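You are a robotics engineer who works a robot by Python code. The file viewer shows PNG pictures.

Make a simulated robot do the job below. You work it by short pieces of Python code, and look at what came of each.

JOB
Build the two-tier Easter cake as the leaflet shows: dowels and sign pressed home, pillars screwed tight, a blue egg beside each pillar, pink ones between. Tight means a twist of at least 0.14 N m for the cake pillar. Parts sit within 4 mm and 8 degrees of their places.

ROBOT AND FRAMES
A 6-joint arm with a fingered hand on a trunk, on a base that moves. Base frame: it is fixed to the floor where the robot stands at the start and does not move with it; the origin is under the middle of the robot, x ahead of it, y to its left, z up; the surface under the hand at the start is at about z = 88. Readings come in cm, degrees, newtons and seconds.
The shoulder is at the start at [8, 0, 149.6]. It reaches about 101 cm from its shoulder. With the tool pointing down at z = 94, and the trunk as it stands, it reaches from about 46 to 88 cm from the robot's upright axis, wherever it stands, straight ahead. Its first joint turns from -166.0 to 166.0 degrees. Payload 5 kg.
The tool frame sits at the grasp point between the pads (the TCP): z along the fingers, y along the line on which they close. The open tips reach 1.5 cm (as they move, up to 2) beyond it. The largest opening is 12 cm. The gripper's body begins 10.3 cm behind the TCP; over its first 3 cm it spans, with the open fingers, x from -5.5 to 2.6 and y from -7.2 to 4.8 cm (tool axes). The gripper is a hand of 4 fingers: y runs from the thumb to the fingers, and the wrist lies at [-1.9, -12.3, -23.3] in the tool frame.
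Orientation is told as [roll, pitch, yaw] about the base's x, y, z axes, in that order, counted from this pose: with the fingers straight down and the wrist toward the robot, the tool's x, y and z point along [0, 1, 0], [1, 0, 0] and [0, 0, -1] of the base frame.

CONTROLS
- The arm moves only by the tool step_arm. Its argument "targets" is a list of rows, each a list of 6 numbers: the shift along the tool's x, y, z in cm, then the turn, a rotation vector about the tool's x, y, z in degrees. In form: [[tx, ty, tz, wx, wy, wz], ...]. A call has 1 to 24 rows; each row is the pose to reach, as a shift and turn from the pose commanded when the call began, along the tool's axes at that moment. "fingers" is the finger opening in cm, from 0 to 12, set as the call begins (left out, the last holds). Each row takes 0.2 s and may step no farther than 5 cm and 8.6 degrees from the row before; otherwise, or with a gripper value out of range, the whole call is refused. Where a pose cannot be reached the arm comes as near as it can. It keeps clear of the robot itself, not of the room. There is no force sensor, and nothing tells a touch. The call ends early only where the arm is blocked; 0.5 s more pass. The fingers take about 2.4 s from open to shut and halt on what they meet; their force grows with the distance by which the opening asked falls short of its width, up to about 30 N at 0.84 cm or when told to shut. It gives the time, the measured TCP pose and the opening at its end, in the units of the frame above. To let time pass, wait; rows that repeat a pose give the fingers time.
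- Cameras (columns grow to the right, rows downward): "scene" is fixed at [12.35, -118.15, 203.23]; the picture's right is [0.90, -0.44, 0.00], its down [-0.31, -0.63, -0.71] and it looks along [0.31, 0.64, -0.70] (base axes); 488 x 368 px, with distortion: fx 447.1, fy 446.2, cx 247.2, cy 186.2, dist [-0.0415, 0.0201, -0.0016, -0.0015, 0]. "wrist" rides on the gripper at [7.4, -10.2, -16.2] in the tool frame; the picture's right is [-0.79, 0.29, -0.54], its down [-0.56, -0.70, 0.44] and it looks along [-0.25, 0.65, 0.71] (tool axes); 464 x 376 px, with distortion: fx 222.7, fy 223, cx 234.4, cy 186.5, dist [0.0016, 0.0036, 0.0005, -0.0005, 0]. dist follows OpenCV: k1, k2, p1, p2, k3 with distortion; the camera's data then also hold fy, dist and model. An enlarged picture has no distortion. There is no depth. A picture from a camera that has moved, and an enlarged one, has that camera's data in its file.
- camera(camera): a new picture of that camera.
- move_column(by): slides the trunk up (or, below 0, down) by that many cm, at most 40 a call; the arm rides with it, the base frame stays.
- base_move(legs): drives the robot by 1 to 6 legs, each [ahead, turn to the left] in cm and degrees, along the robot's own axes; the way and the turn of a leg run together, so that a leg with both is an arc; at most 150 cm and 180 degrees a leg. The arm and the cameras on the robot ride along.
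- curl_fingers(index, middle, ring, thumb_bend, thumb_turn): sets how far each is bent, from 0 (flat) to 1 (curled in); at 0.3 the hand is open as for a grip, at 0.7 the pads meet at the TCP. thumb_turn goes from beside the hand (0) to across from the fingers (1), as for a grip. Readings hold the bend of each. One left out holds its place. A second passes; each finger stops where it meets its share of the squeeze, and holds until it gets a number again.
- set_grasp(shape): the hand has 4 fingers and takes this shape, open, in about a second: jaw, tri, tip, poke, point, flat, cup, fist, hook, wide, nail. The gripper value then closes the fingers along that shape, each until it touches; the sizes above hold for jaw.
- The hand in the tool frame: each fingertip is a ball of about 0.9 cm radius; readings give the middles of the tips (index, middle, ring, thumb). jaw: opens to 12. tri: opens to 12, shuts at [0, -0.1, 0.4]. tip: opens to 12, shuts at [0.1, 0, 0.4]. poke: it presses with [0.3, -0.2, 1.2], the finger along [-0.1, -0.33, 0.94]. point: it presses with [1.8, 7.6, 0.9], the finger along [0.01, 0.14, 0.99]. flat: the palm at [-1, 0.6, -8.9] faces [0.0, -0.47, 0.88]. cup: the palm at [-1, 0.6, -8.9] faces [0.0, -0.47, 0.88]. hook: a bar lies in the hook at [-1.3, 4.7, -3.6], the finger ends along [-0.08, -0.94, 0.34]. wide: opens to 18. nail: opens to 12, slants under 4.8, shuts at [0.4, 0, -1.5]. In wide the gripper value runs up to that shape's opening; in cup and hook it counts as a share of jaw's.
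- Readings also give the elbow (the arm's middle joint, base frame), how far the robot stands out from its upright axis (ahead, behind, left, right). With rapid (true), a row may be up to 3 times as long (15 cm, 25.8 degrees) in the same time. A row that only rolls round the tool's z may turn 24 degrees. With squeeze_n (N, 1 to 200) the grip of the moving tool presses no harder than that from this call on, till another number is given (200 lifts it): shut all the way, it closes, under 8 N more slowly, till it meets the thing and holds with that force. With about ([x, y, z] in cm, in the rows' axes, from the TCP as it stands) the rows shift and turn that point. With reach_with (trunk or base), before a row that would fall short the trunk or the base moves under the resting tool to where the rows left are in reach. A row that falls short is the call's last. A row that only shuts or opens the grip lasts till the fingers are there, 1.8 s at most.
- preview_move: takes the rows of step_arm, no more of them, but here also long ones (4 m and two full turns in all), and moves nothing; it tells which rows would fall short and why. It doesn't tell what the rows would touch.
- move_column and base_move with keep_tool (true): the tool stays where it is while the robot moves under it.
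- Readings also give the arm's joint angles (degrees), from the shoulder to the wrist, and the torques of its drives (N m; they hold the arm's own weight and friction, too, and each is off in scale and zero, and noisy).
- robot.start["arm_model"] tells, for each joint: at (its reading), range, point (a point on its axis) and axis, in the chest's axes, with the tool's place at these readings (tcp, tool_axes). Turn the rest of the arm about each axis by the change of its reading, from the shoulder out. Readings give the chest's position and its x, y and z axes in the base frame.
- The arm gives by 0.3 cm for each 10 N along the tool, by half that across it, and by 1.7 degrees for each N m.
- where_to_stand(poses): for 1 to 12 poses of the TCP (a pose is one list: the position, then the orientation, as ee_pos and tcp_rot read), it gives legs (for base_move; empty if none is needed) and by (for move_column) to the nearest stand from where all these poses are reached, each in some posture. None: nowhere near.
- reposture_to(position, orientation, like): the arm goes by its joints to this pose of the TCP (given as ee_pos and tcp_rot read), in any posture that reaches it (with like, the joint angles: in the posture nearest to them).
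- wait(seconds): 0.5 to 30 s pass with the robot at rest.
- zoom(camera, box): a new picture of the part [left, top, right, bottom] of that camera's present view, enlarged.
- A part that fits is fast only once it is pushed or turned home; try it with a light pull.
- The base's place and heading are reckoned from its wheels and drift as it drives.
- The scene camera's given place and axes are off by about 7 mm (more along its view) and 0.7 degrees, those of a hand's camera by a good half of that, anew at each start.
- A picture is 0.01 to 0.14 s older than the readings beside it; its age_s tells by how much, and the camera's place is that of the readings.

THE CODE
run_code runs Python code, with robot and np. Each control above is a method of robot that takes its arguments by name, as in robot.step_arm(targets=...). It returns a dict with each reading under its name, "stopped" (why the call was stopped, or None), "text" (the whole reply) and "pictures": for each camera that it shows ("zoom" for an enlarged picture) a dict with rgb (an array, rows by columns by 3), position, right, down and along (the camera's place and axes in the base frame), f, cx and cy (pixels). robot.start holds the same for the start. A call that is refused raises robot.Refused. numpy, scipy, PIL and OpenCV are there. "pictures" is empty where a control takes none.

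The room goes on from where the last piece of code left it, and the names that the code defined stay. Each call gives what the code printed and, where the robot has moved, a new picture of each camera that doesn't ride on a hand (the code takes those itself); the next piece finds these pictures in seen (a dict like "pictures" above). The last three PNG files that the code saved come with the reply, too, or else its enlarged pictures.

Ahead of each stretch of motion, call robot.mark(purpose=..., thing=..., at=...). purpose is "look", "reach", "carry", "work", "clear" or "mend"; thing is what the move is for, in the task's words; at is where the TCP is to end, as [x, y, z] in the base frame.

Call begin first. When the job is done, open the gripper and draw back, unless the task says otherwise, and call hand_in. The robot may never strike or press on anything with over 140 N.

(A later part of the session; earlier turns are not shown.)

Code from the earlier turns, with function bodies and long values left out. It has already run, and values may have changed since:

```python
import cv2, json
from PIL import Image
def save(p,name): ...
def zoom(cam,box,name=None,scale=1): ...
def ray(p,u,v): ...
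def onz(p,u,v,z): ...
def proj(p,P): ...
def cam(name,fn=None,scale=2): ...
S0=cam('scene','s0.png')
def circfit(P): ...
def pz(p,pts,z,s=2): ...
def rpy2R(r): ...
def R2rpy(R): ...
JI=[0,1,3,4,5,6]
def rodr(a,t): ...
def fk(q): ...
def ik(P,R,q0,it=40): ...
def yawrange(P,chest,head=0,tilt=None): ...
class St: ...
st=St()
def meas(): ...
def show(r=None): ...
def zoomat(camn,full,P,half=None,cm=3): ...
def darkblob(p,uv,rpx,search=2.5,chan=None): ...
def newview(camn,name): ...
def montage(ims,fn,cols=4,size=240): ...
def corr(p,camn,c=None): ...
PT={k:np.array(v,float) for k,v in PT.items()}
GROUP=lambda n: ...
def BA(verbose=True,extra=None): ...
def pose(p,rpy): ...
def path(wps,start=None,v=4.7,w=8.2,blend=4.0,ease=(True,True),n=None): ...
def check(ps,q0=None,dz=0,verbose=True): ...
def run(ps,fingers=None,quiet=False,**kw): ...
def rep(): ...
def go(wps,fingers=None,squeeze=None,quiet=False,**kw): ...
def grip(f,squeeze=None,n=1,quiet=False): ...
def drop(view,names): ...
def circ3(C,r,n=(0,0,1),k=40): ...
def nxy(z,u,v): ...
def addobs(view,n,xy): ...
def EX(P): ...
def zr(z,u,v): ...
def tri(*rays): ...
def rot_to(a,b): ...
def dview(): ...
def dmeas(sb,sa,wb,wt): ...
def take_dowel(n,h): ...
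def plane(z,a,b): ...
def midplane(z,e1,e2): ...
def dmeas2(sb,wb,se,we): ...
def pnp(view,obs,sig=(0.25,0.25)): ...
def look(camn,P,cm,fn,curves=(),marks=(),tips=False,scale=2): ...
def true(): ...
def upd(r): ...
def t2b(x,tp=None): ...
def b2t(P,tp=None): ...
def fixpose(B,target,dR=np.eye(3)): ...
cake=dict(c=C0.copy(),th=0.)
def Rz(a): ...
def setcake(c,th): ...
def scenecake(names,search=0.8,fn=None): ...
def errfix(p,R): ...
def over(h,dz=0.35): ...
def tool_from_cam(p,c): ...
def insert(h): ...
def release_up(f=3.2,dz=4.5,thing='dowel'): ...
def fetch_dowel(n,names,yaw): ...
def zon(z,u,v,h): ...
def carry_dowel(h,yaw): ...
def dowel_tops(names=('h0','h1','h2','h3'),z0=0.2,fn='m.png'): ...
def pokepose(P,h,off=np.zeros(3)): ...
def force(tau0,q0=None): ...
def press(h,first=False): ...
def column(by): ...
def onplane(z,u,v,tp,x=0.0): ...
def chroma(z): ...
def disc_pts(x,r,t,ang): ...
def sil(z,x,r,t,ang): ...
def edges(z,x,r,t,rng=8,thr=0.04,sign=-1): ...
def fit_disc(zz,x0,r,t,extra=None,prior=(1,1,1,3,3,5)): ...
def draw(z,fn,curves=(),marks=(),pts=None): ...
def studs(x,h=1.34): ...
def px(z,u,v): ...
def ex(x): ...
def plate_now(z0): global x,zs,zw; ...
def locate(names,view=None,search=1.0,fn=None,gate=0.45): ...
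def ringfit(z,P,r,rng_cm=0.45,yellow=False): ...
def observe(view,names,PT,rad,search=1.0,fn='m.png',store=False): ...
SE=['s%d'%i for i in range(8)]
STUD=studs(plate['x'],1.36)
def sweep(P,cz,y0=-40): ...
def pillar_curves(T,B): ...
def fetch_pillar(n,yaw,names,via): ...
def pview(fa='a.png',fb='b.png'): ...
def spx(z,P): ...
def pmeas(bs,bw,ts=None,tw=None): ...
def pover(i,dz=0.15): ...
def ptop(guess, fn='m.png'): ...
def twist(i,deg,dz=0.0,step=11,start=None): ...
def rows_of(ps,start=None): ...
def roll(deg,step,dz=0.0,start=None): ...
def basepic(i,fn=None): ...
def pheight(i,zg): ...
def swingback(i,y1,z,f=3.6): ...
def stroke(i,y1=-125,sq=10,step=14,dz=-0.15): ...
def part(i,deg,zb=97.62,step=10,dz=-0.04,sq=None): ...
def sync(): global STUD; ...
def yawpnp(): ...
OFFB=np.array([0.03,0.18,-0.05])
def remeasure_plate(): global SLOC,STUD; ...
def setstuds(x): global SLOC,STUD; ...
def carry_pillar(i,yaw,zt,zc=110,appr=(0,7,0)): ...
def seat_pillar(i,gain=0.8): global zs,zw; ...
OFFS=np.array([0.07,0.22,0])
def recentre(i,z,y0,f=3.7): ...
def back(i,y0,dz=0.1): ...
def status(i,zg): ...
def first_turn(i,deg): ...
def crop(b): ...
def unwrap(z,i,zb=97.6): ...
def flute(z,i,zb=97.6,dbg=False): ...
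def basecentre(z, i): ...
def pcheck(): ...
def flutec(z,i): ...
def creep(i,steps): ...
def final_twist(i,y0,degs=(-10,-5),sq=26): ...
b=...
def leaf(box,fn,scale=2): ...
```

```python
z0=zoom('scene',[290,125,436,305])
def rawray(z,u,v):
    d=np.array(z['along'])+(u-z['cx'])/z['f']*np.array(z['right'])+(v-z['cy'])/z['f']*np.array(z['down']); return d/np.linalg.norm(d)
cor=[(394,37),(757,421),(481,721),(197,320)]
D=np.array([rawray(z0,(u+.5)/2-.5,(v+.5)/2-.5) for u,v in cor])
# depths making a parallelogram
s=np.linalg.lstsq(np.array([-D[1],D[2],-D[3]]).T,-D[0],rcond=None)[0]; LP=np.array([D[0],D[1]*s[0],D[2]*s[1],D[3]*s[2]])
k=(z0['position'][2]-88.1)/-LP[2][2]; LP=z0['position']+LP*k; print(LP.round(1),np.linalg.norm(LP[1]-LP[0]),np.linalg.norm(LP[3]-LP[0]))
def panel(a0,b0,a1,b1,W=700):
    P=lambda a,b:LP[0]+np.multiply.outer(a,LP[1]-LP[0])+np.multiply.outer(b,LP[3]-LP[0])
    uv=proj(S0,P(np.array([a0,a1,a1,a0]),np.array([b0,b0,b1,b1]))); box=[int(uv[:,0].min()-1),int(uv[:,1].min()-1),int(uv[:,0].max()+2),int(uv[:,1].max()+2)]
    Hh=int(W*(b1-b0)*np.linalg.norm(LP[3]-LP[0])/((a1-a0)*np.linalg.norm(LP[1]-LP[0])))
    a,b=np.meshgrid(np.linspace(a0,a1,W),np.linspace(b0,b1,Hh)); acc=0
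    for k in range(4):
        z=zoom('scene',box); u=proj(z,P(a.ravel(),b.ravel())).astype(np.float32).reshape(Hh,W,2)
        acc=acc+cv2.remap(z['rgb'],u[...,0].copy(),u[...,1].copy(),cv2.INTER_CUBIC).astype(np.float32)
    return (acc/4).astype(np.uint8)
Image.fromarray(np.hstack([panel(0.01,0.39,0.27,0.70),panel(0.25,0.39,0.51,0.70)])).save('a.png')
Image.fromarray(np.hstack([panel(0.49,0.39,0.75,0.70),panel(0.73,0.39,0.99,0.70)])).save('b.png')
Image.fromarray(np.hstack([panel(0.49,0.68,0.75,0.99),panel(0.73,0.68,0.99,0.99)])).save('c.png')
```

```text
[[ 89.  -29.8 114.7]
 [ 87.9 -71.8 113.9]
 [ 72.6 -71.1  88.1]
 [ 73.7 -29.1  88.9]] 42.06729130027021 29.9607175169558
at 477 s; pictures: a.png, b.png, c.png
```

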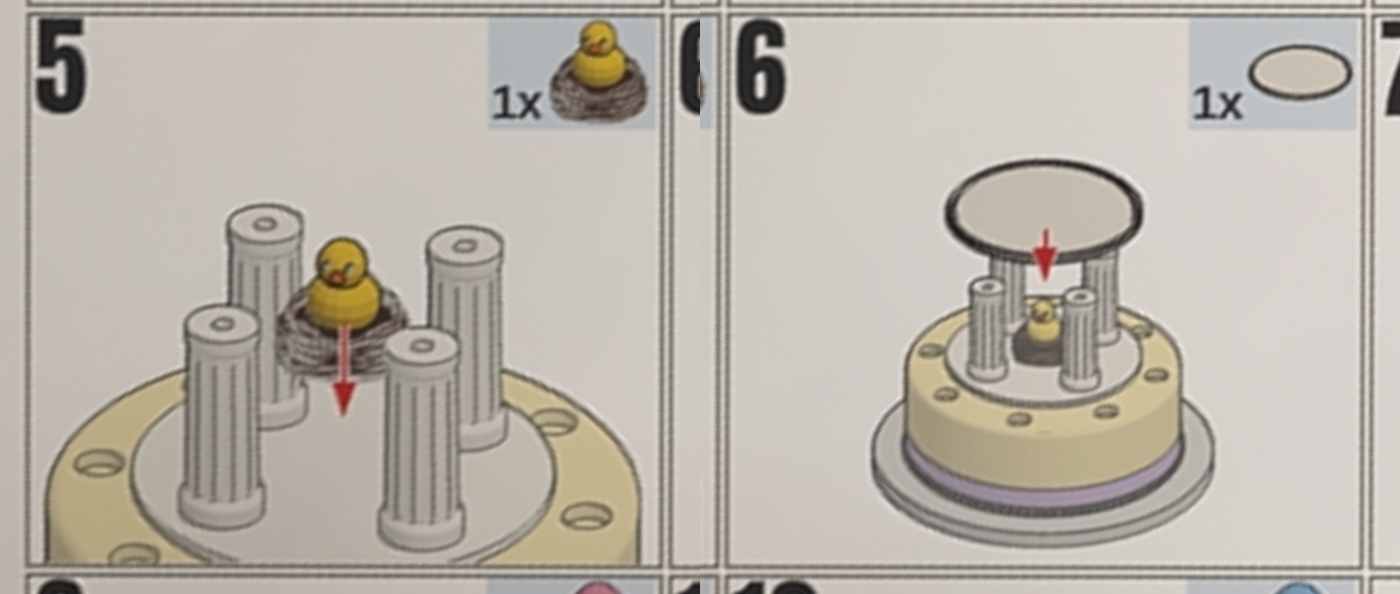

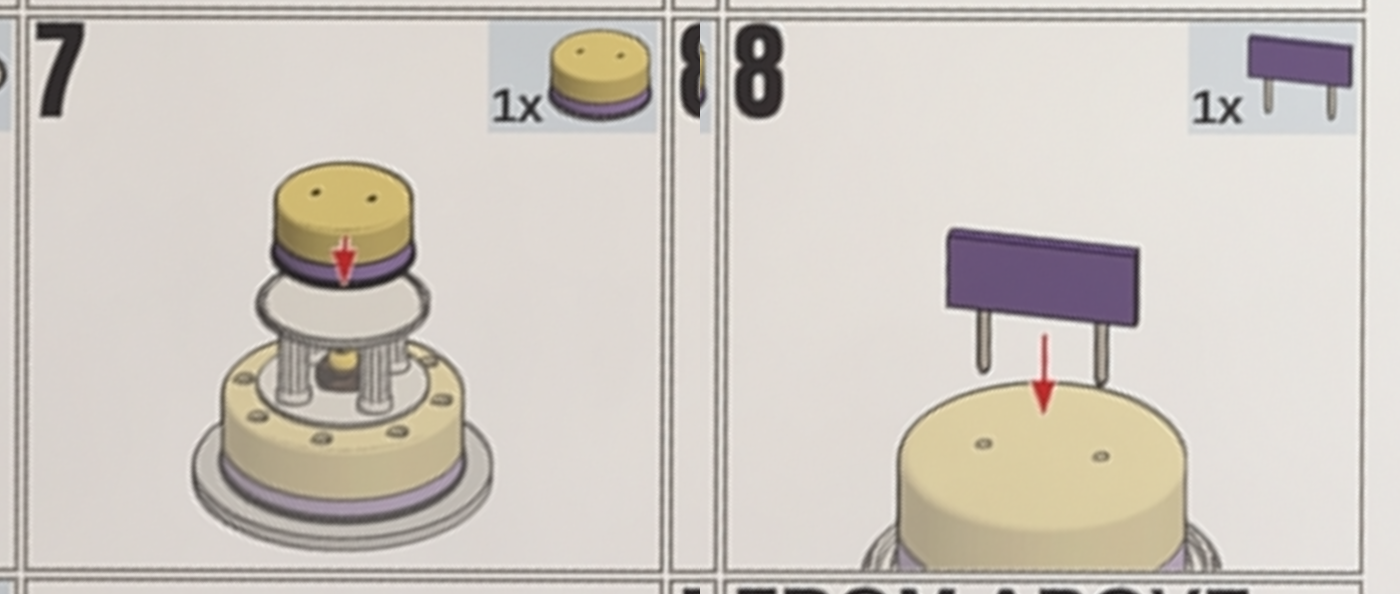

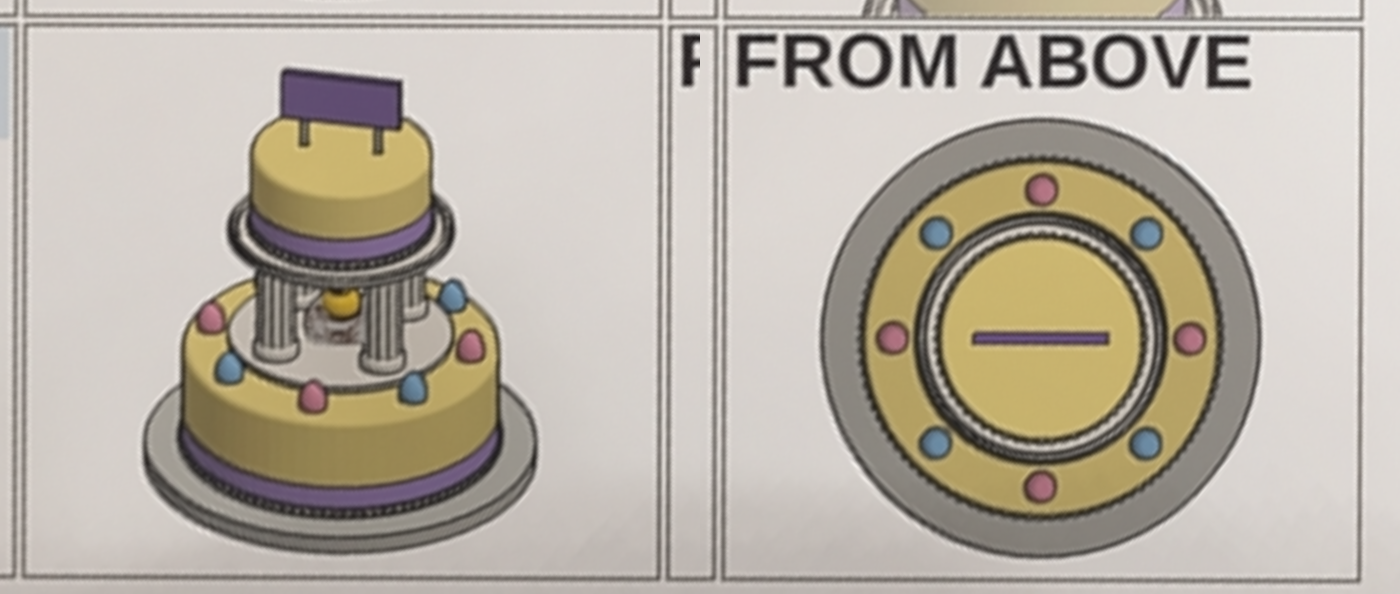

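```python
def tplane(z,u,v,ax,val):
    o,d=zr(z,u,v); p,R=true(); ot=R.T@(o-p); dt=R.T@d; return ot+dt*(val-ot[ax])/dt[ax]
z=look('scene',t2b([-1,1,-4]),8,'a.png',tips=True,marks=[t2b([0,0,0])])
zw=look('wrist',t2b([0,0,-4]),8,'b.png',tips=True,marks=[t2b([0,0,0])])
print(st.last['fingertips'],st.last.get('bends'),[k for k in st.last])
```

```text
[[1.22, 1.47, 0.47], [-1.13, 1.75, 0.43], [-3.31, -0.52, -7.85], [-0.27, -1.81, 0.35]] None ['stopped', 'text', 'clock', 'ee_pos', 'tcp_rot', 'gripper_width', 'shape', 'bend', 'fingertips', 'joint angles', 'joint torques', 'elbow', "joints allow a turn about the tool's z of", 'trunk travel left (down, up)', 'robot x, y, heading', 'stands out', 'chest position', 'chest axes', 'pictures']
at 477 s; pictures: a.png, b.png
```

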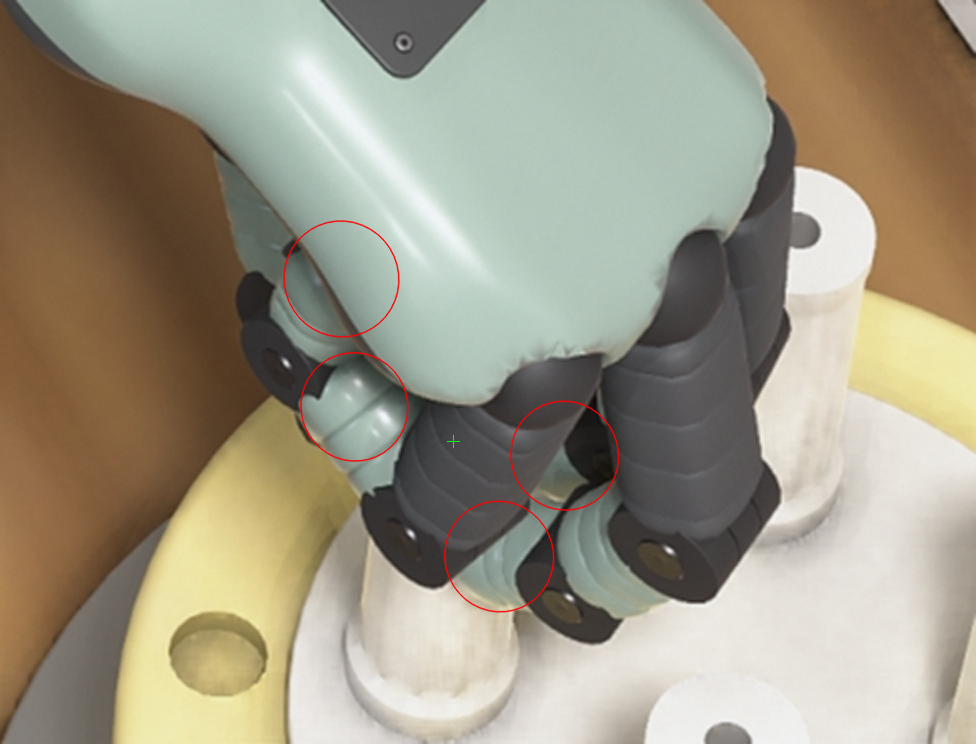

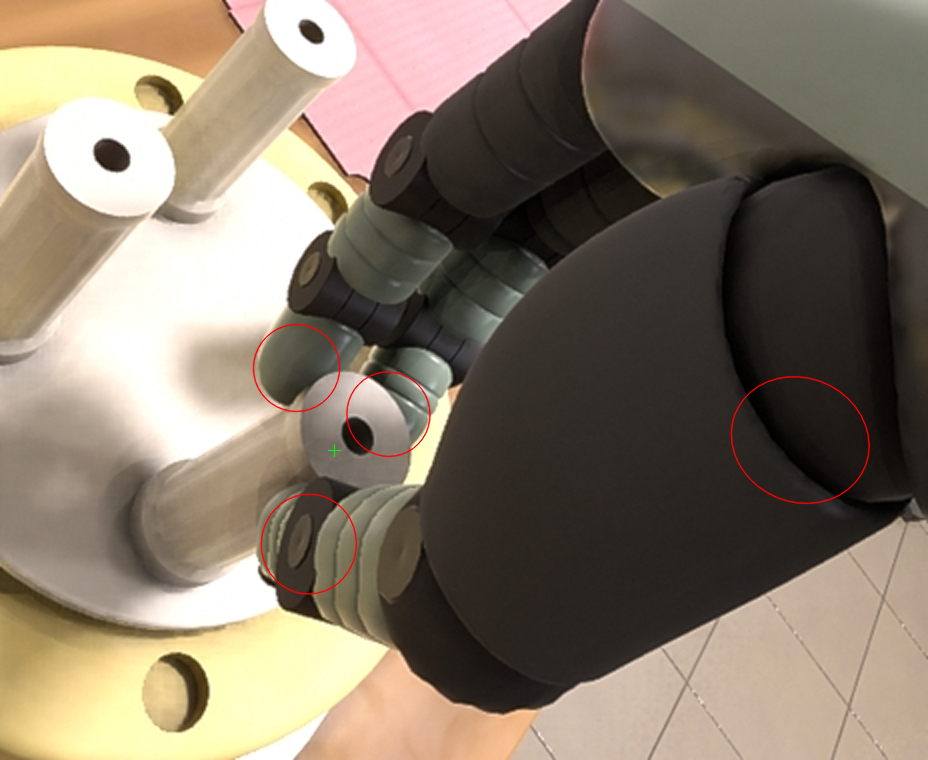

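```python
print(st.last['bend'])
for n,uv,x in [('ring PIP',(402,541),-4.5),('ring DIP',(281,364),-4.4),('mid PIP',(659,560),-2.35),('mid DIP',(561,605),-2.2),('ring MCP top',(548,390),-3.5)]:
    print(n,tplane(z,*uv,0,x).round(2),tplane(z,*uv,0,x-0.3).round(2))
for n,uv,x in [('idx PIP',(398,154),2.2),('idx DIP',(309,267),2.2),('th IP',(303,540),1.1),('th MCP',(399,548),1.4)]:
    print(n,tplane(zw,*uv,0,x).round(2))
print([ (k,PT[k]) for k in PT if k.startswith('k_')])
```

```text
[0.67, 0.65, 1.0, 0.64, 1.0]
ring PIP [-4.5   1.79 -4.08] [-4.8   1.96 -4.6 ]
ring DIP [-4.4  -0.81 -6.49] [-4.7  -0.62 -6.99]
mid PIP [-2.35  5.23 -4.27] [-2.65  5.37 -4.77]
mid DIP [-2.2   3.56 -1.17] [-2.5   3.72 -1.69]
ring MCP top [-3.5   3.46 -8.65] [-3.8   3.62 -9.14]
idx PIP [ 2.2  4.7 -3.1]
idx DIP [ 2.2   2.96 -0.67]
th IP [ 1.1  -3.13 -2.33]
th MCP [ 1.4  -4.22 -5.72]
[('k_i2', array([ 57.35952534,   8.08236736, 101.59103053])), ('k_m2', array([ 57.8587672 ,   5.92648782, 101.58645926])), ('k_r2', array([ 54.44799428,   3.14211672, 108.5380749 ])), ('k_t2', array([ 51.48144067,   5.92562423, 101.64200043]))]
at 477 s; pictures: none, as the robot has not moved
```

```python
zc_s=look('scene',[61.8,16,92],4,None)
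o,d=zr(zc_s,499,480); print('nest base guess',(o+d*(90.0-o[2])/d[2]).round(2))
o,d=zr(zc_s,495.5,298); HEAD=o+d*(93.95-o[2])/d[2]; print('head',HEAD.round(2))
p0,R_=st.cmd
robot.mark(purpose='clear',thing='cake pillar',at=(p0+[0,0,4.5]).round(1).tolist())
run([st.cmd]*3+path([(p0+[0,0,4.8],R_)],v=2.2),fingers=4.2,quiet=True)
robot.mark(purpose='reach',thing='chick in nest',at=(HEAD+[0,0,0.4]).round(1).tolist())
upd(robot.set_grasp(shape='tip')); rep()
z=look('scene',t2b([-1,1,-4]),9,'a.png',tips=True,marks=[t2b([0,0,0])]); ztip1=(z,st.cmd)
R=rpy2R([0,-7,-16])
go([pose([58,-40,111],[0,-2,-50]),(HEAD+[0,-6,10],R),(HEAD+[0,0,4.2]-OFFB,R)],fingers=3.6,blend=6)
locate(['e1','e2','e3','e4'],fn='m.png')
zw=look('wrist',HEAD+[0,0,-1],5.5,'b.png',tips=True,marks=[HEAD])
```

```text
nest base guess [61.8 15.9 90. ]
head [61.84 15.62 93.95]
t 480.5 pos [52.96, -63.82, 109.15] rot [0.2, -0.3, -64.6] w 11.37 | err [0.11 0.2  0.03] [-0.19 -0.31  0.4 ]
   tips [[-0.06, 6.83, 0.33], [-1.18, -0.51, -5.13], [-3.36, -0.8, -6.58], [-0.1, -6.86, 0.25]] q [40.4, 25.0, 0.0, 103.4, -13.9, -93.5, 18.3] tau [-0.87, 20.82, 1.96, 8.01, -0.16, 1.05, 0.25]
check rows 19 err 0.00 margin 13 elbow z 111 maxdq 7 q [-46.  25.  81. -38. -83.  58.]
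t 485.6 pos [61.9, 15.78, 98.17] rot [0.1, -7.0, -16.0] w 3.48 | err [ 0.09  0.34 -0.03] [ 0.1  -0.03  0.01]
   tips [[0.01, 2.72, 0.55], [-1.16, -0.32, -5.52], [-3.39, -0.81, -6.55], [0.08, -2.81, 0.41]] q [-45.8, 25.1, 0.0, 80.6, -37.8, -82.6, 58.3] tau [0.32, 21.73, 1.69, 9.81, -0.98, 0.79, 0.18]
pnp [ 0.03  0.03  0.28 -0.1   0.22  0.13] {'e1': 2.0, 'e2': 2.9, 'e3': 0.6, 'e4': 0.7}
true-meas [-0.01 -0.21 -0.04] true-cmd [ 0.08  0.13 -0.07] [-0.02 -0.07 -0.24]
at 486 s; pictures: scene, a.png, m.png, b.png
```

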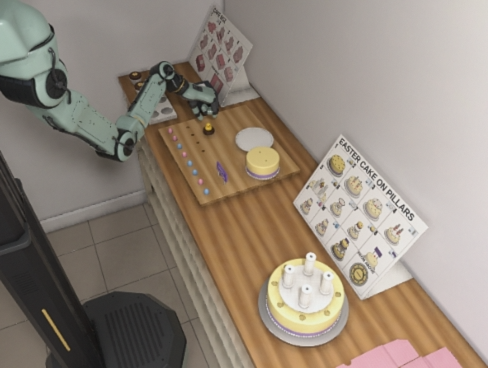

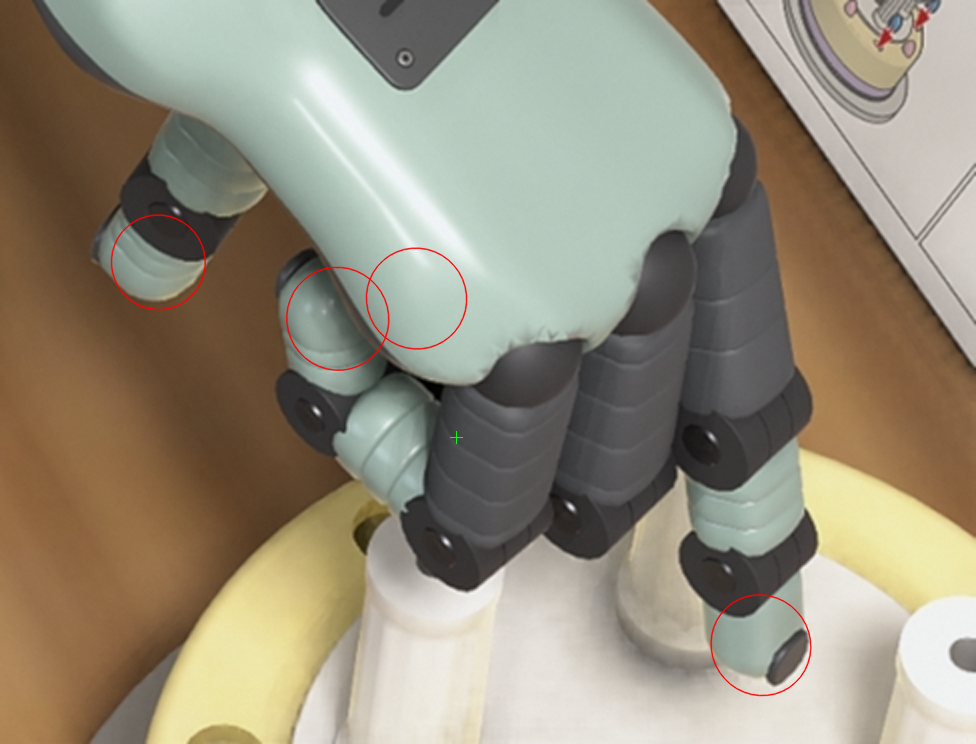

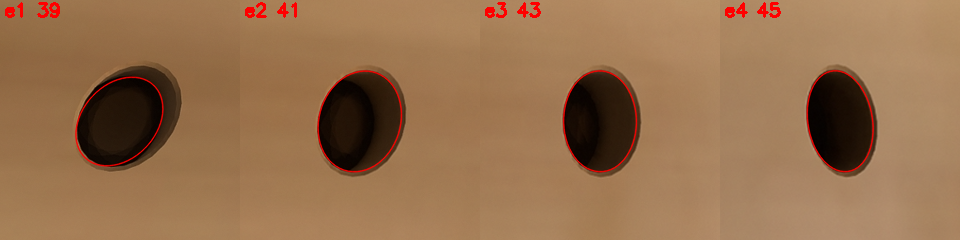

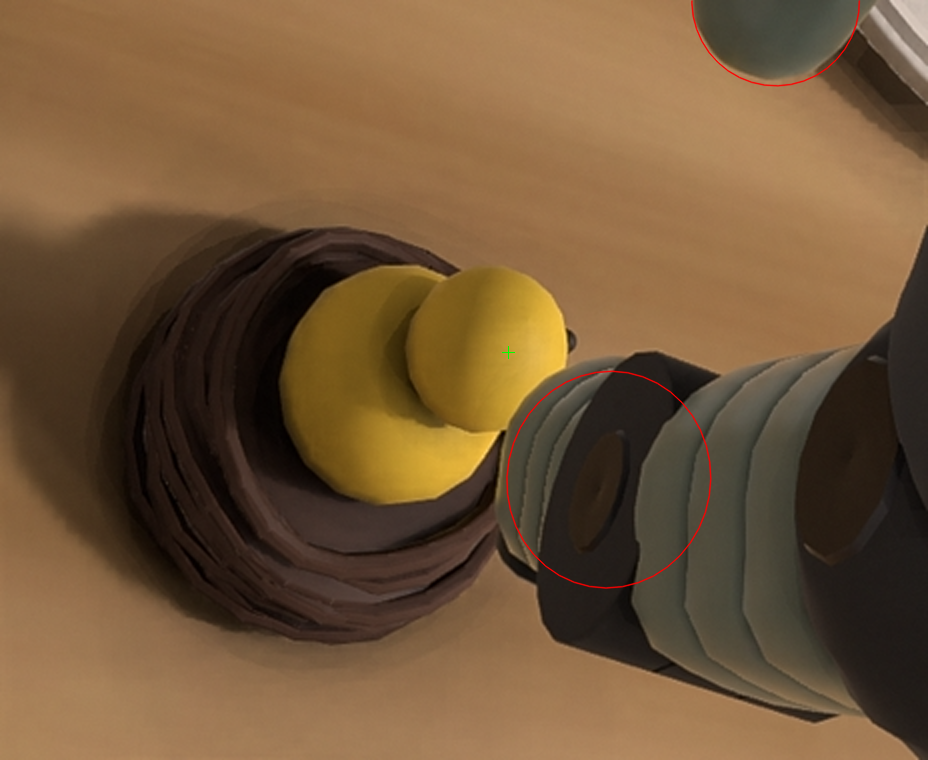

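```python
locate(['e2','e3','e4'])
zw=look('wrist',HEAD+[0,0,-1],5.5,'b.png',tips=True,marks=[HEAD]); 
H2,e=tri(zr(zc_s,495.5,298),zr(zw,487,349)); Bd,e2=tri(zr(zc_s,499,362),zr(zw,398,385)); print(H2.round(2),e,Bd.round(2),e2)
def onsphere(z,u,v,C,r):
    o,d=zr(z,u,v); b=(C-o)@d; h=b*b-((C-o)@(C-o)-r*r); return o+d*(b-np.sqrt(max(h,0)))
E1,E2=onsphere(zc_s,472,312,H2,0.9),onsphere(zc_s,521.5,308,H2,0.9); m=(E1+E2)/2-H2; print('eyes',(E1-H2).round(2),(E2-H2).round(2),np.degrees(np.arctan2(m[1],m[0])),np.degrees(np.arctan2(*(E2-E1)[1::-1]))-90)
print('head-body',(H2-Bd).round(2))
z=look('scene',t2b([0,1,-1.5]),9,'a.png',tips=True,marks=[t2b([0,0,0])])
zz,c=ztip1; tp=(c[0]+OFFS,c[1])
for n,uv,x in [('ring PIP',(437,547),-4.5),('mid PIP',(565,515),-2.35),('ring DIP',(311,413),-4.45)]: print(n,onplane(zz,*uv,tp,x))
```

```text
pnp [ 0.07 -0.04  0.08  0.    0.05  0.03] {'e2': 0.2, 'e3': 0.0, 'e4': 0.2}
true-meas [-0.05 -0.09  0.13] true-cmd [0.04 0.25 0.1 ] [ 0.05 -0.05 -0.02]
[61.87 15.78 93.8 ] [0.035, 0.035] [61.94 16.06 92.25] [0.054, 0.054]
eyes [-0.6  -0.58  0.34] [ 0.17 -0.82  0.34] -107.10061132866204 -107.20596249180215
head-body [-0.07 -0.28  1.55]
ring PIP [-4.5   2.46 -3.84]
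mid PIP [-2.35  3.74 -3.6 ]
ring DIP [-4.45 -0.45 -5.21]
at 486 s; pictures: b.png, a.png
```

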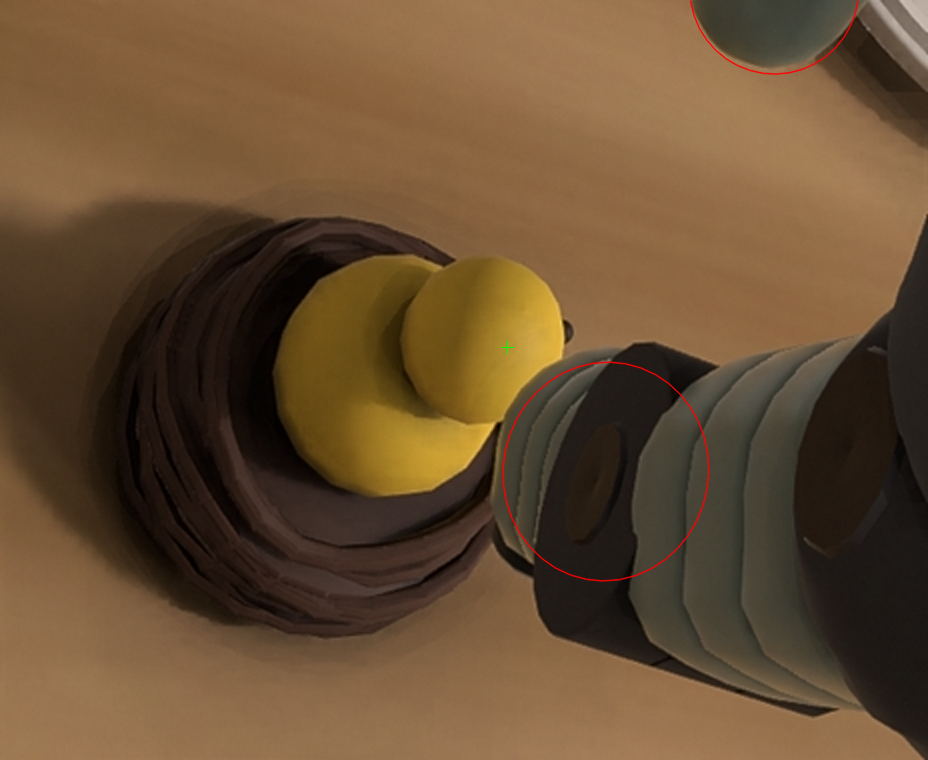

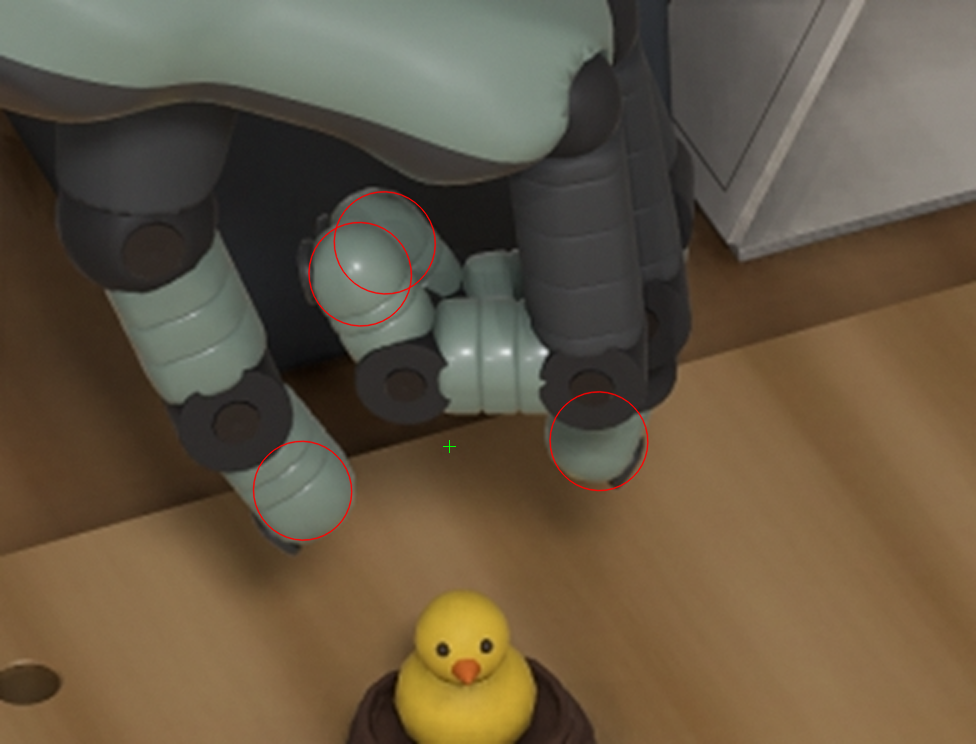

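```python
H2,e=tri(zr(zc_s,495.5,298),zr(zw,482.5,339.5)); Bd,e2=tri(zr(zc_s,499,362),zr(zw,393,375)); print(H2.round(2),e,Bd.round(2),e2,(H2-Bd).round(2))
for n,uv,x in [('ring PIP',(591,384),-4.5),('ring DIP',(404,384),-4.45),('th IP',(238,424),-1.05),('th MCP',(154,252),-1.35)]: print(n,onplane(z,*uv,true(),x))
# triangulate ring PIP from the two hand poses (rays in tool frame)
def tray(z,u,v,tp):
    o,d=zr(z,u,v); return (tp[1].T@(o-tp[0]),tp[1].T@d)
print(tri(tray(z,591,384,true()),tray(zz,437,547,tp)),tri(tray(z,404,384,true()),tray(zz,311,413,tp)))
def seg(a,b,r,n=6): return [(np.array(a)+(np.array(b,float)-a)*t,r) for t in np.linspace(0,1,n)]
def hand_tip(w=1.8):
    y=w/2+0.9
    S=seg([0.05,y,0.5],[0.2,y+1.1,-0.9],0.95)+seg([0.2,y+1.1,-0.9],[0.4,y+2.6,-3.4],1.1)+seg([0.4,y+2.6,-3.4],[0.9,3.2,-8.6],1.15)
    S+=seg([-1.25,3.7,-3.6],[-1.25,3.2,-8.6],1.15)+seg([-1.25,3.7,-3.6],[-1.2,0.5,-3.9],1.1)
    S+=seg([-3.45,2.9,-3.8],[-3.45,3.2,-8.6],1.15)+seg([-3.45,2.9,-3.8],[-3.45,-0.2,-4.4],1.1)+seg([-3.45,-0.2,-4.4],[-3.4,-0.8,-6.5],1.0)
    S+=seg([0,-y,0.35],[0,-y-1.3,-2.2],1.0)+seg([0,-y-1.3,-2.2],[0,-y-2.4,-5.7],1.25)+seg([0,-y-2.4,-5.7],[0.3,-3.5,-10],2.2)
    return np.array([s[0] for s in S]),np.array([s[1] for s in S])
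def cyl_d(P,c,r,z0,z1):
    dr=np.linalg.norm(P[:,:2]-c[:2],axis=1)-r; dz=np.maximum(P[:,2]-z1,z0-P[:,2]); return np.hypot(np.maximum(dr,0),np.maximum(dz,0))+np.minimum(np.maximum(dr,dz),0)
C=np.r_[STUD[:,:2].mean(0),97.6]; print(C)
face=-172.2; hd=C+[0.3*np.cos(np.radians(face)),0.3*np.sin(np.radians(face)),H2[2]-89.85]
for roll_ in (0,-8,8,-14,14):
  for pit in (0,-7,-14):
    out=[]
    for dy in (-12,-6,0,6,12):
        R=rpy2R([roll_,pit,face+90+dy]); p=hd-R@[0,0,0.4]; P,r=hand_tip(2.6); P=p+P@R.T
        out.append(round(min((cyl_d(P,s,1.35,97.6,105.17)-r).min() for s in STUD),2))
    print(roll_,pit,out)
```

```text
[61.93 15.84 93.77] [0.008, 0.008] [62.01 16.13 92.22] [0.008, 0.008] [-0.08 -0.29  1.55]
ring PIP [-4.5   2.8  -4.07]
ring DIP [-4.45 -0.44 -4.81]
th IP [-1.05 -3.62 -2.16]
th MCP [-1.35 -4.35 -6.4 ]
(array([-4.91748988,  2.73527177, -4.44043709]), [0.083, 0.083]) (array([-4.21522761, -0.52857284, -4.72100859]), [0.104, 0.104])
[ 56.94594246 -66.91242505  97.6       ]
0 0 [np.float64(-0.8), np.float64(-0.65), np.float64(-0.6), np.float64(-0.6), np.float64(-0.6)]
0 -7 [np.float64(-0.33), np.float64(-0.24), np.float64(-0.27), np.float64(-0.27), np.float64(-0.27)]
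0 -14 [np.float64(-0.11), np.float64(0.02), np.float64(0.06), np.float64(-0.02), np.float64(-0.2)]
-8 0 [np.float64(-0.41), np.float64(-0.16), np.float64(-0.16), np.float64(-0.16), np.float64(-0.35)]
-8 -7 [np.float64(-0.09), np.float64(0.18), np.float64(0.16), np.float64(0.16), np.float64(-0.21)]
-8 -14 [np.float64(-0.39), np.float64(0.07), np.float64(0.52), np.float64(0.35), np.float64(0.04)]
8 0 [np.float64(-1.01), np.float64(-1.04), np.float64(-1.12), np.float64(-1.12), np.float64(-1.12)]
8 -7 [np.float64(-0.59), np.float64(-0.59), np.float64(-0.79), np.float64(-0.79), np.float64(-0.79)]
8 -14 [np.float64(-0.56), np.float64(-0.24), np.float64(-0.4), np.float64(-0.53), np.float64(-0.73)]
-14 0 [np.float64(-0.39), np.float64(-0.0), np.float64(0.11), np.float64(-0.2), np.float64(-0.72)]
-14 -7 [np.float64(-0.49), np.float64(-0.2), np.float64(0.15), np.float64(-0.18), np.float64(-0.55)]
-14 -14 [np.float64(-0.85), np.float64(-0.42), np.float64(0.06), np.float64(0.01), np.float64(-0.28)]
14 0 [np.float64(-1.22), np.float64(-1.22), np.float64(-1.28), np.float64(-1.56), np.float64(-1.56)]
14 -7 [np.float64(-0.79), np.float64(-0.79), np.float64(-1.01), np.float64(-1.23), np.float64(-1.23)]
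14 -14 [np.float64(-0.61), np.float64(-0.43), np.float64(-0.61), np.float64(-0.95), np.float64(-1.06)]
at 486 s; pictures: none, as the robot has not moved
```

```python
zw2=look('wrist',t2b([0,1,-3]),7,'b.png',tips=True)
res=[]
for roll_ in range(-16,-3,2):
  for pit in range(-16,-5,2):
    for dy in (-4,-2,0,2,4):
        R=rpy2R([roll_,pit,face+90+dy]); p=hd+[0,0,0.2]-R@[0,0,0.42]; P,r=hand_tip(2.6); P=p+P@R.T
        res.append((round(min((cyl_d(P,s,1.35,97.6,105.17)-r).min() for s in STUD),2),roll_,pit,dy))
for pit in range(-16,-5,2): print(max(x for x in res if x[2]==pit))
```

```text
(np.float64(0.64), -8, -16, 2)
(np.float64(0.66), -8, -14, 0)
(np.float64(0.62), -8, -12, 0)
(np.float64(0.54), -10, -10, 0)
(np.float64(0.52), -10, -8, 0)
(np.float64(0.44), -10, -6, 0)
at 486 s; pictures: b.png
```

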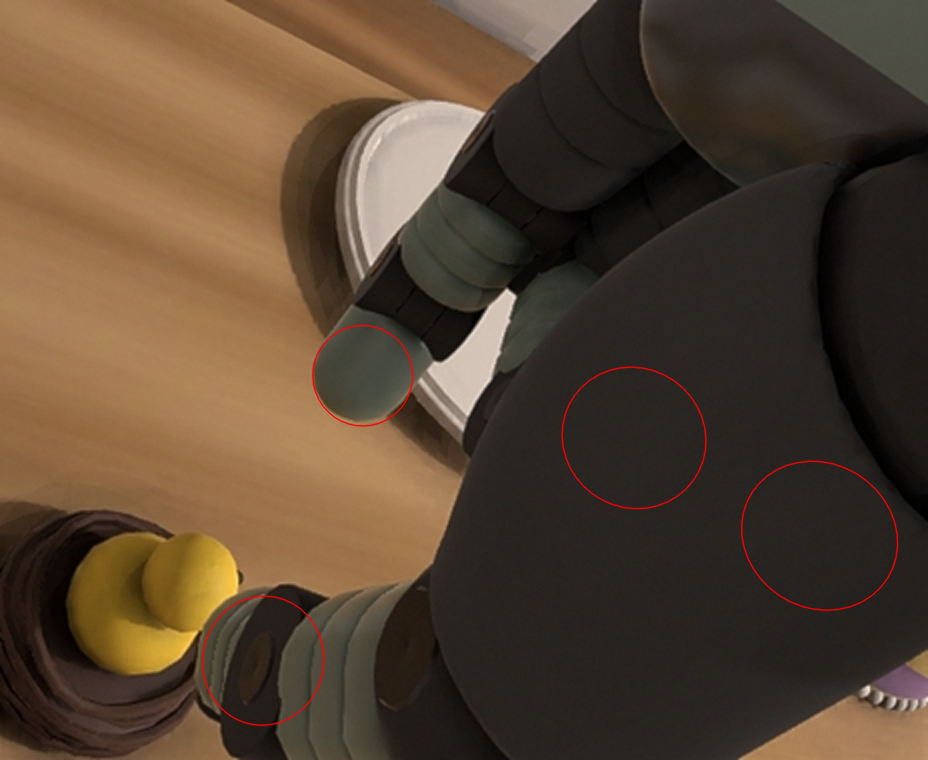

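```python
Rk=rpy2R([-9,-9,-17.1]); g=H2+[0,0,0.15]-Rk@[0.03,-0.03,0.45]
Rkp=rpy2R([-9,-9,-82.2]); print(check([(hd+[0,0,8],Rkp),(hd,Rkp)],q0=np.array([40,22,99,-13,-86,20.])))
go([errfix(g,Rk)],v=1.6,w=4)
locate(['e2','e3','e4']); print('head in tool',b2t(H2).round(2))
zw=look('wrist',H2+[0,0,-1],5,'b.png',tips=True,marks=[H2]); zs=look('scene',H2+[0,0,-.5],5,'a.png',tips=True,marks=[H2])
```

```text
check rows 2 err 0.01 margin 24 elbow z 116 maxdq 26 q [ 32.  29.  79. -39. -82.  44.]
(np.float64(0.00850049474868815), np.float64(24.198778937957215), array([ 31.71042069,  28.81075043,  78.98183196, -39.44044491,
       -81.89911519,  43.87724525]))
check rows 4 err 0.02 margin 32 elbow z 115 maxdq 6 q [-48.  30.  65. -45. -82.  63.]
t 486.8 pos [61.87, 15.87, 94.29] rot [-9.1, -8.8, -17.1] w 3.48 | err [0.   0.24 0.02] [ 0.01  0.17 -0.04]
   tips [[0.01, 2.72, 0.55], [-1.16, -0.32, -5.52], [-3.39, -0.81, -6.55], [0.08, -2.81, 0.41]] q [-48.5, 30.1, 0.0, 64.9, -45.0, -82.6, 63.5] tau [-0.32, 23.32, 2.65, 9.33, -1.02, 0.4, 0.21]
pnp [ 0.02 -0.06  0.1   0.05 -0.02  0.  ] {'e2': 0.0, 'e3': 0.4, 'e4': 0.4}
true-meas [-0.03 -0.01  0.03] true-cmd [-0.03  0.22  0.05] [ 0.1   0.13 -0.04]
head in tool [0.1  0.01 0.55]
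at 487 s; pictures: scene, b.png, a.png
```

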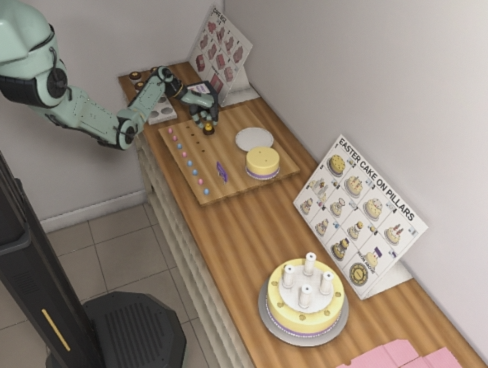

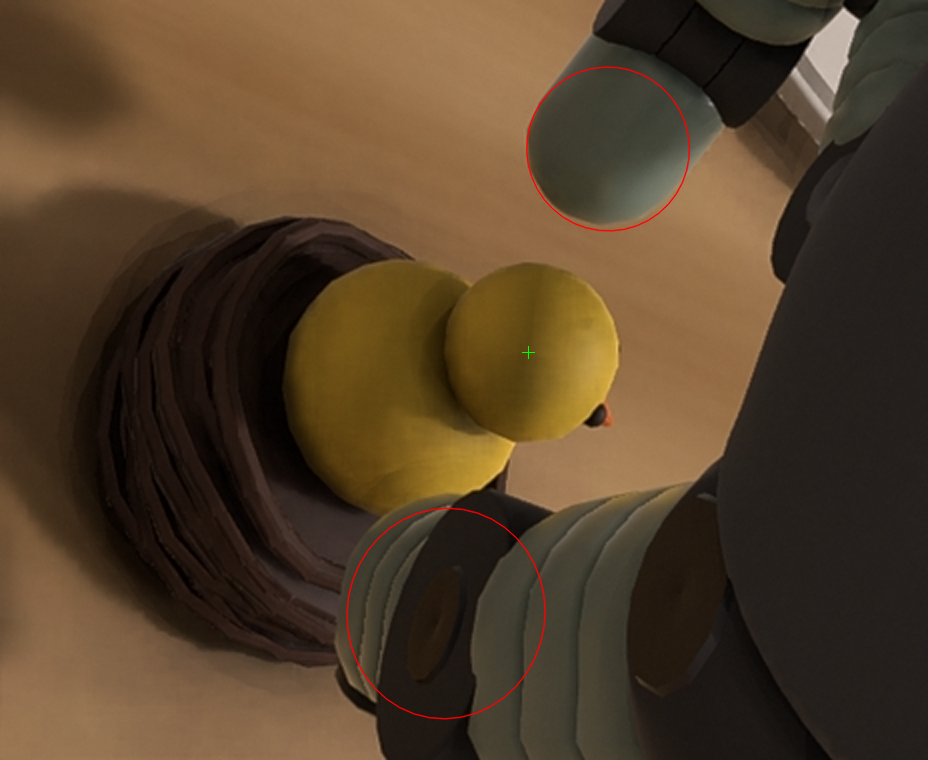

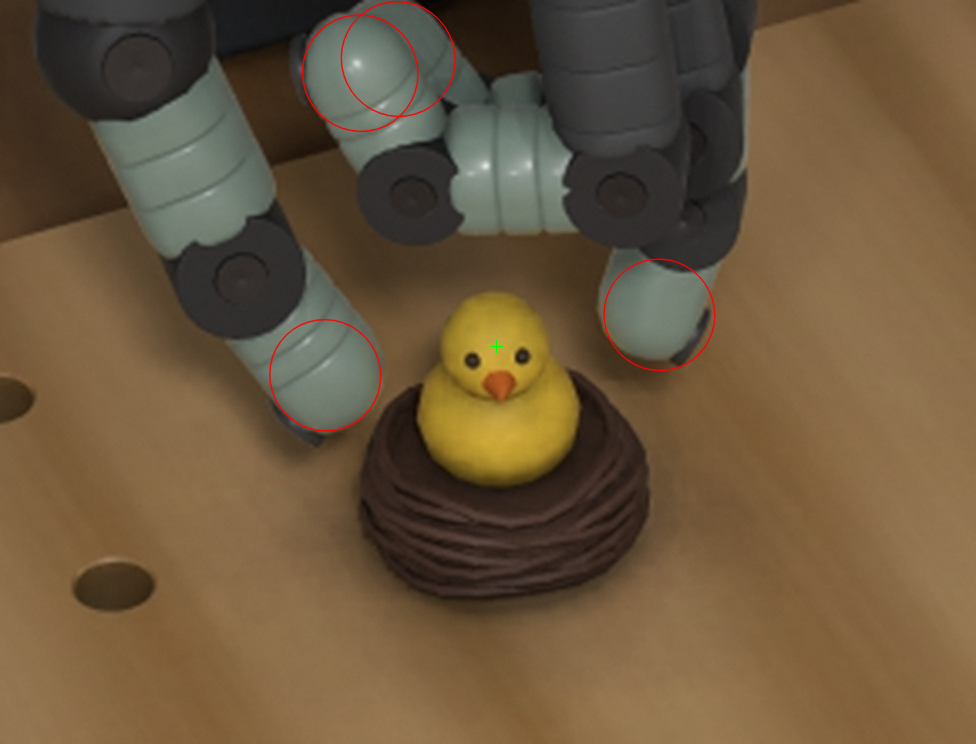

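```python
grip(0.9,squeeze=8)
locate(['e2','e3','e4'])
zw=look('wrist',H2+[0,0,-1],5,'b.png',tips=True,marks=[H2,Bd]); zs=look('scene',H2+[0,0,-.5],5,'a.png',tips=True,marks=[H2,Bd])
```

```text
t 488.3 pos [61.85, 15.88, 94.31] rot [-9.0, -8.8, -17.0] w 1.41 | err [-0.02  0.25  0.04] [0.11 0.14 0.08]
   tips [[0.17, 1.45, 0.43], [-1.24, -0.4, -6.34], [-3.34, -0.82, -7.19], [0.03, -1.8, 0.36]] q [-48.5, 30.0, 0.0, 65.0, -45.0, -82.6, 63.4] tau [-1.08, 22.82, 1.59, 8.52, -1.18, 0.23, 0.38]
pnp [ 0.01 -0.06  0.11  0.03  0.01  0.02] {'e2': 0.3, 'e3': 0.6, 'e4': 0.3}
true-meas [-0.03 -0.02  0.02] true-cmd [-0.05  0.23  0.06] [ 0.16  0.1  -0.01]
at 488 s; pictures: scene, b.png, a.png
```

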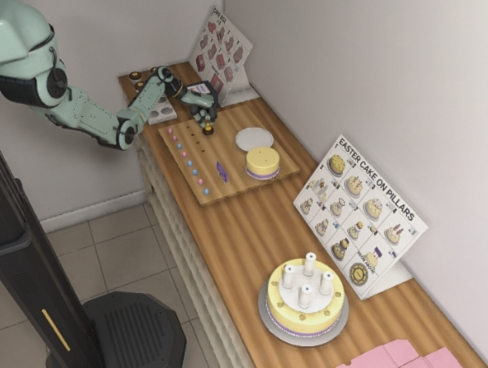

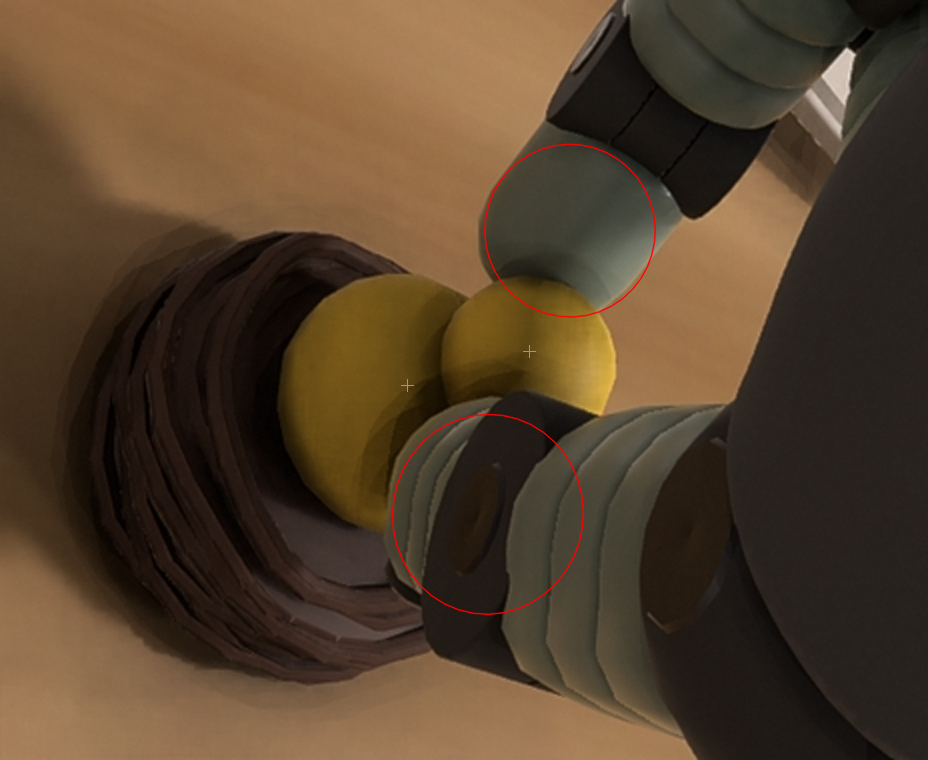

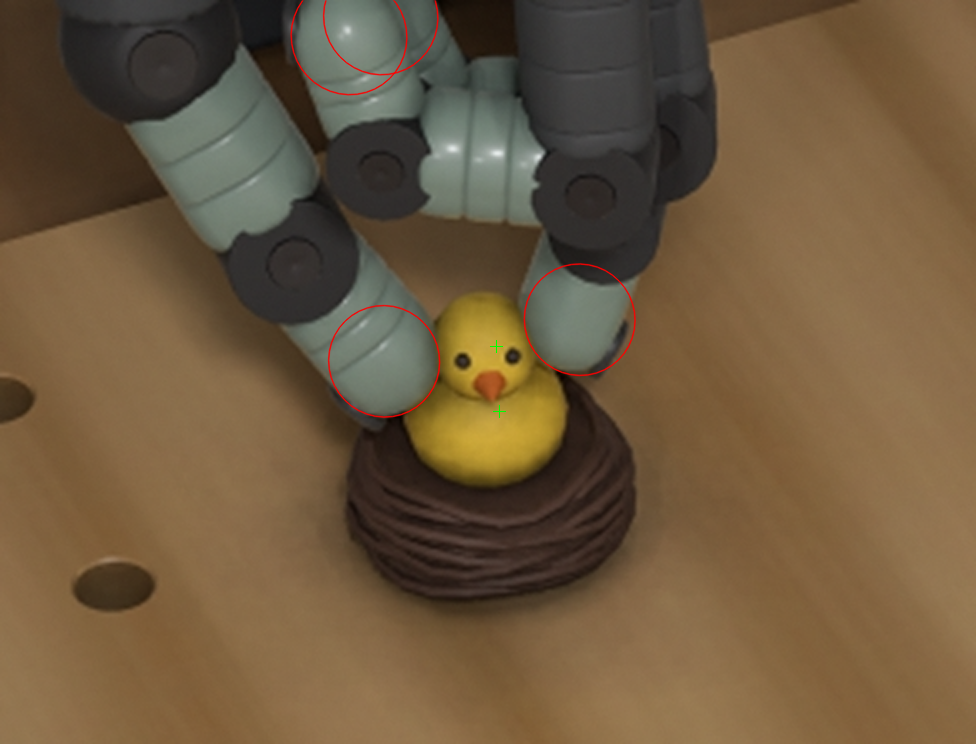

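```python
held={'H':b2t(H2+[-0.18,0.05,0]),'Bd':b2t(Bd+[-0.22,0.06,0]),'base':b2t(np.r_[Bd[:2]+[-0.22,0.06],89.85]),'up':true()[1].T@[0,0,1.],'face':true()[1].T@[np.cos(np.radians(-106)),np.sin(np.radians(-106)),0]}
def chick_curves(z):
    o=z if isinstance(z,np.ndarray) else z['position']; H,B_,Z=t2b(held['H']),t2b(held['Bd']),t2b(held['base']); up=true()[1]@held['up']
    return [circ3(H,0.9,H-o),circ3(B_,1.35,B_-o),circ3(Z+up*0.6,2.4,up)]
def chick_view():
    ow=t2b([7.4,-10.2,-16.2]); os_=np.array(S0['position'])
    return look('scene',t2b(held['Bd']),6,'a.png',curves=chick_curves(os_)),look('wrist',t2b(held['Bd']),5,'b.png',curves=chick_curves(ow))
robot.mark(purpose='carry',thing='chick in nest',at=(hd+[0,0,0.6]).round(1).tolist())
p0,R_=st.cmd; go([(p0+[0,0,3],R_)],v=1.5); locate(['e2','e3','e4'])
zs,zw=chick_view()
```

```text
check rows 4 err 0.02 margin 29 elbow z 116 maxdq 2 q [-48.  30.  70. -45. -86.  60.]
t 489.5 pos [61.82, 15.93, 97.34] rot [-9.0, -8.8, -17.0] w 1.4 | err [-0.05  0.3   0.07] [0.11 0.14 0.08]
   tips [[0.17, 1.45, 0.43], [-1.14, -0.29, -6.98], [-3.31, -0.56, -7.84], [0.03, -1.8, 0.36]] q [-48.5, 30.2, 0.0, 69.9, -44.6, -86.1, 60.0] tau [-0.16, 25.05, 2.51, 8.91, -1.15, 0.26, 0.28]
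pnp [ 0.06 -0.08 -0.03  0.01  0.03 -0.01] {'e2': 0.4, 'e3': 0.7, 'e4': 0.2}
true-meas [0.02 0.02 0.  ] true-cmd [-0.03  0.31  0.07] [0.13 0.19 0.  ]
at 490 s; pictures: scene, a.png, b.png
```

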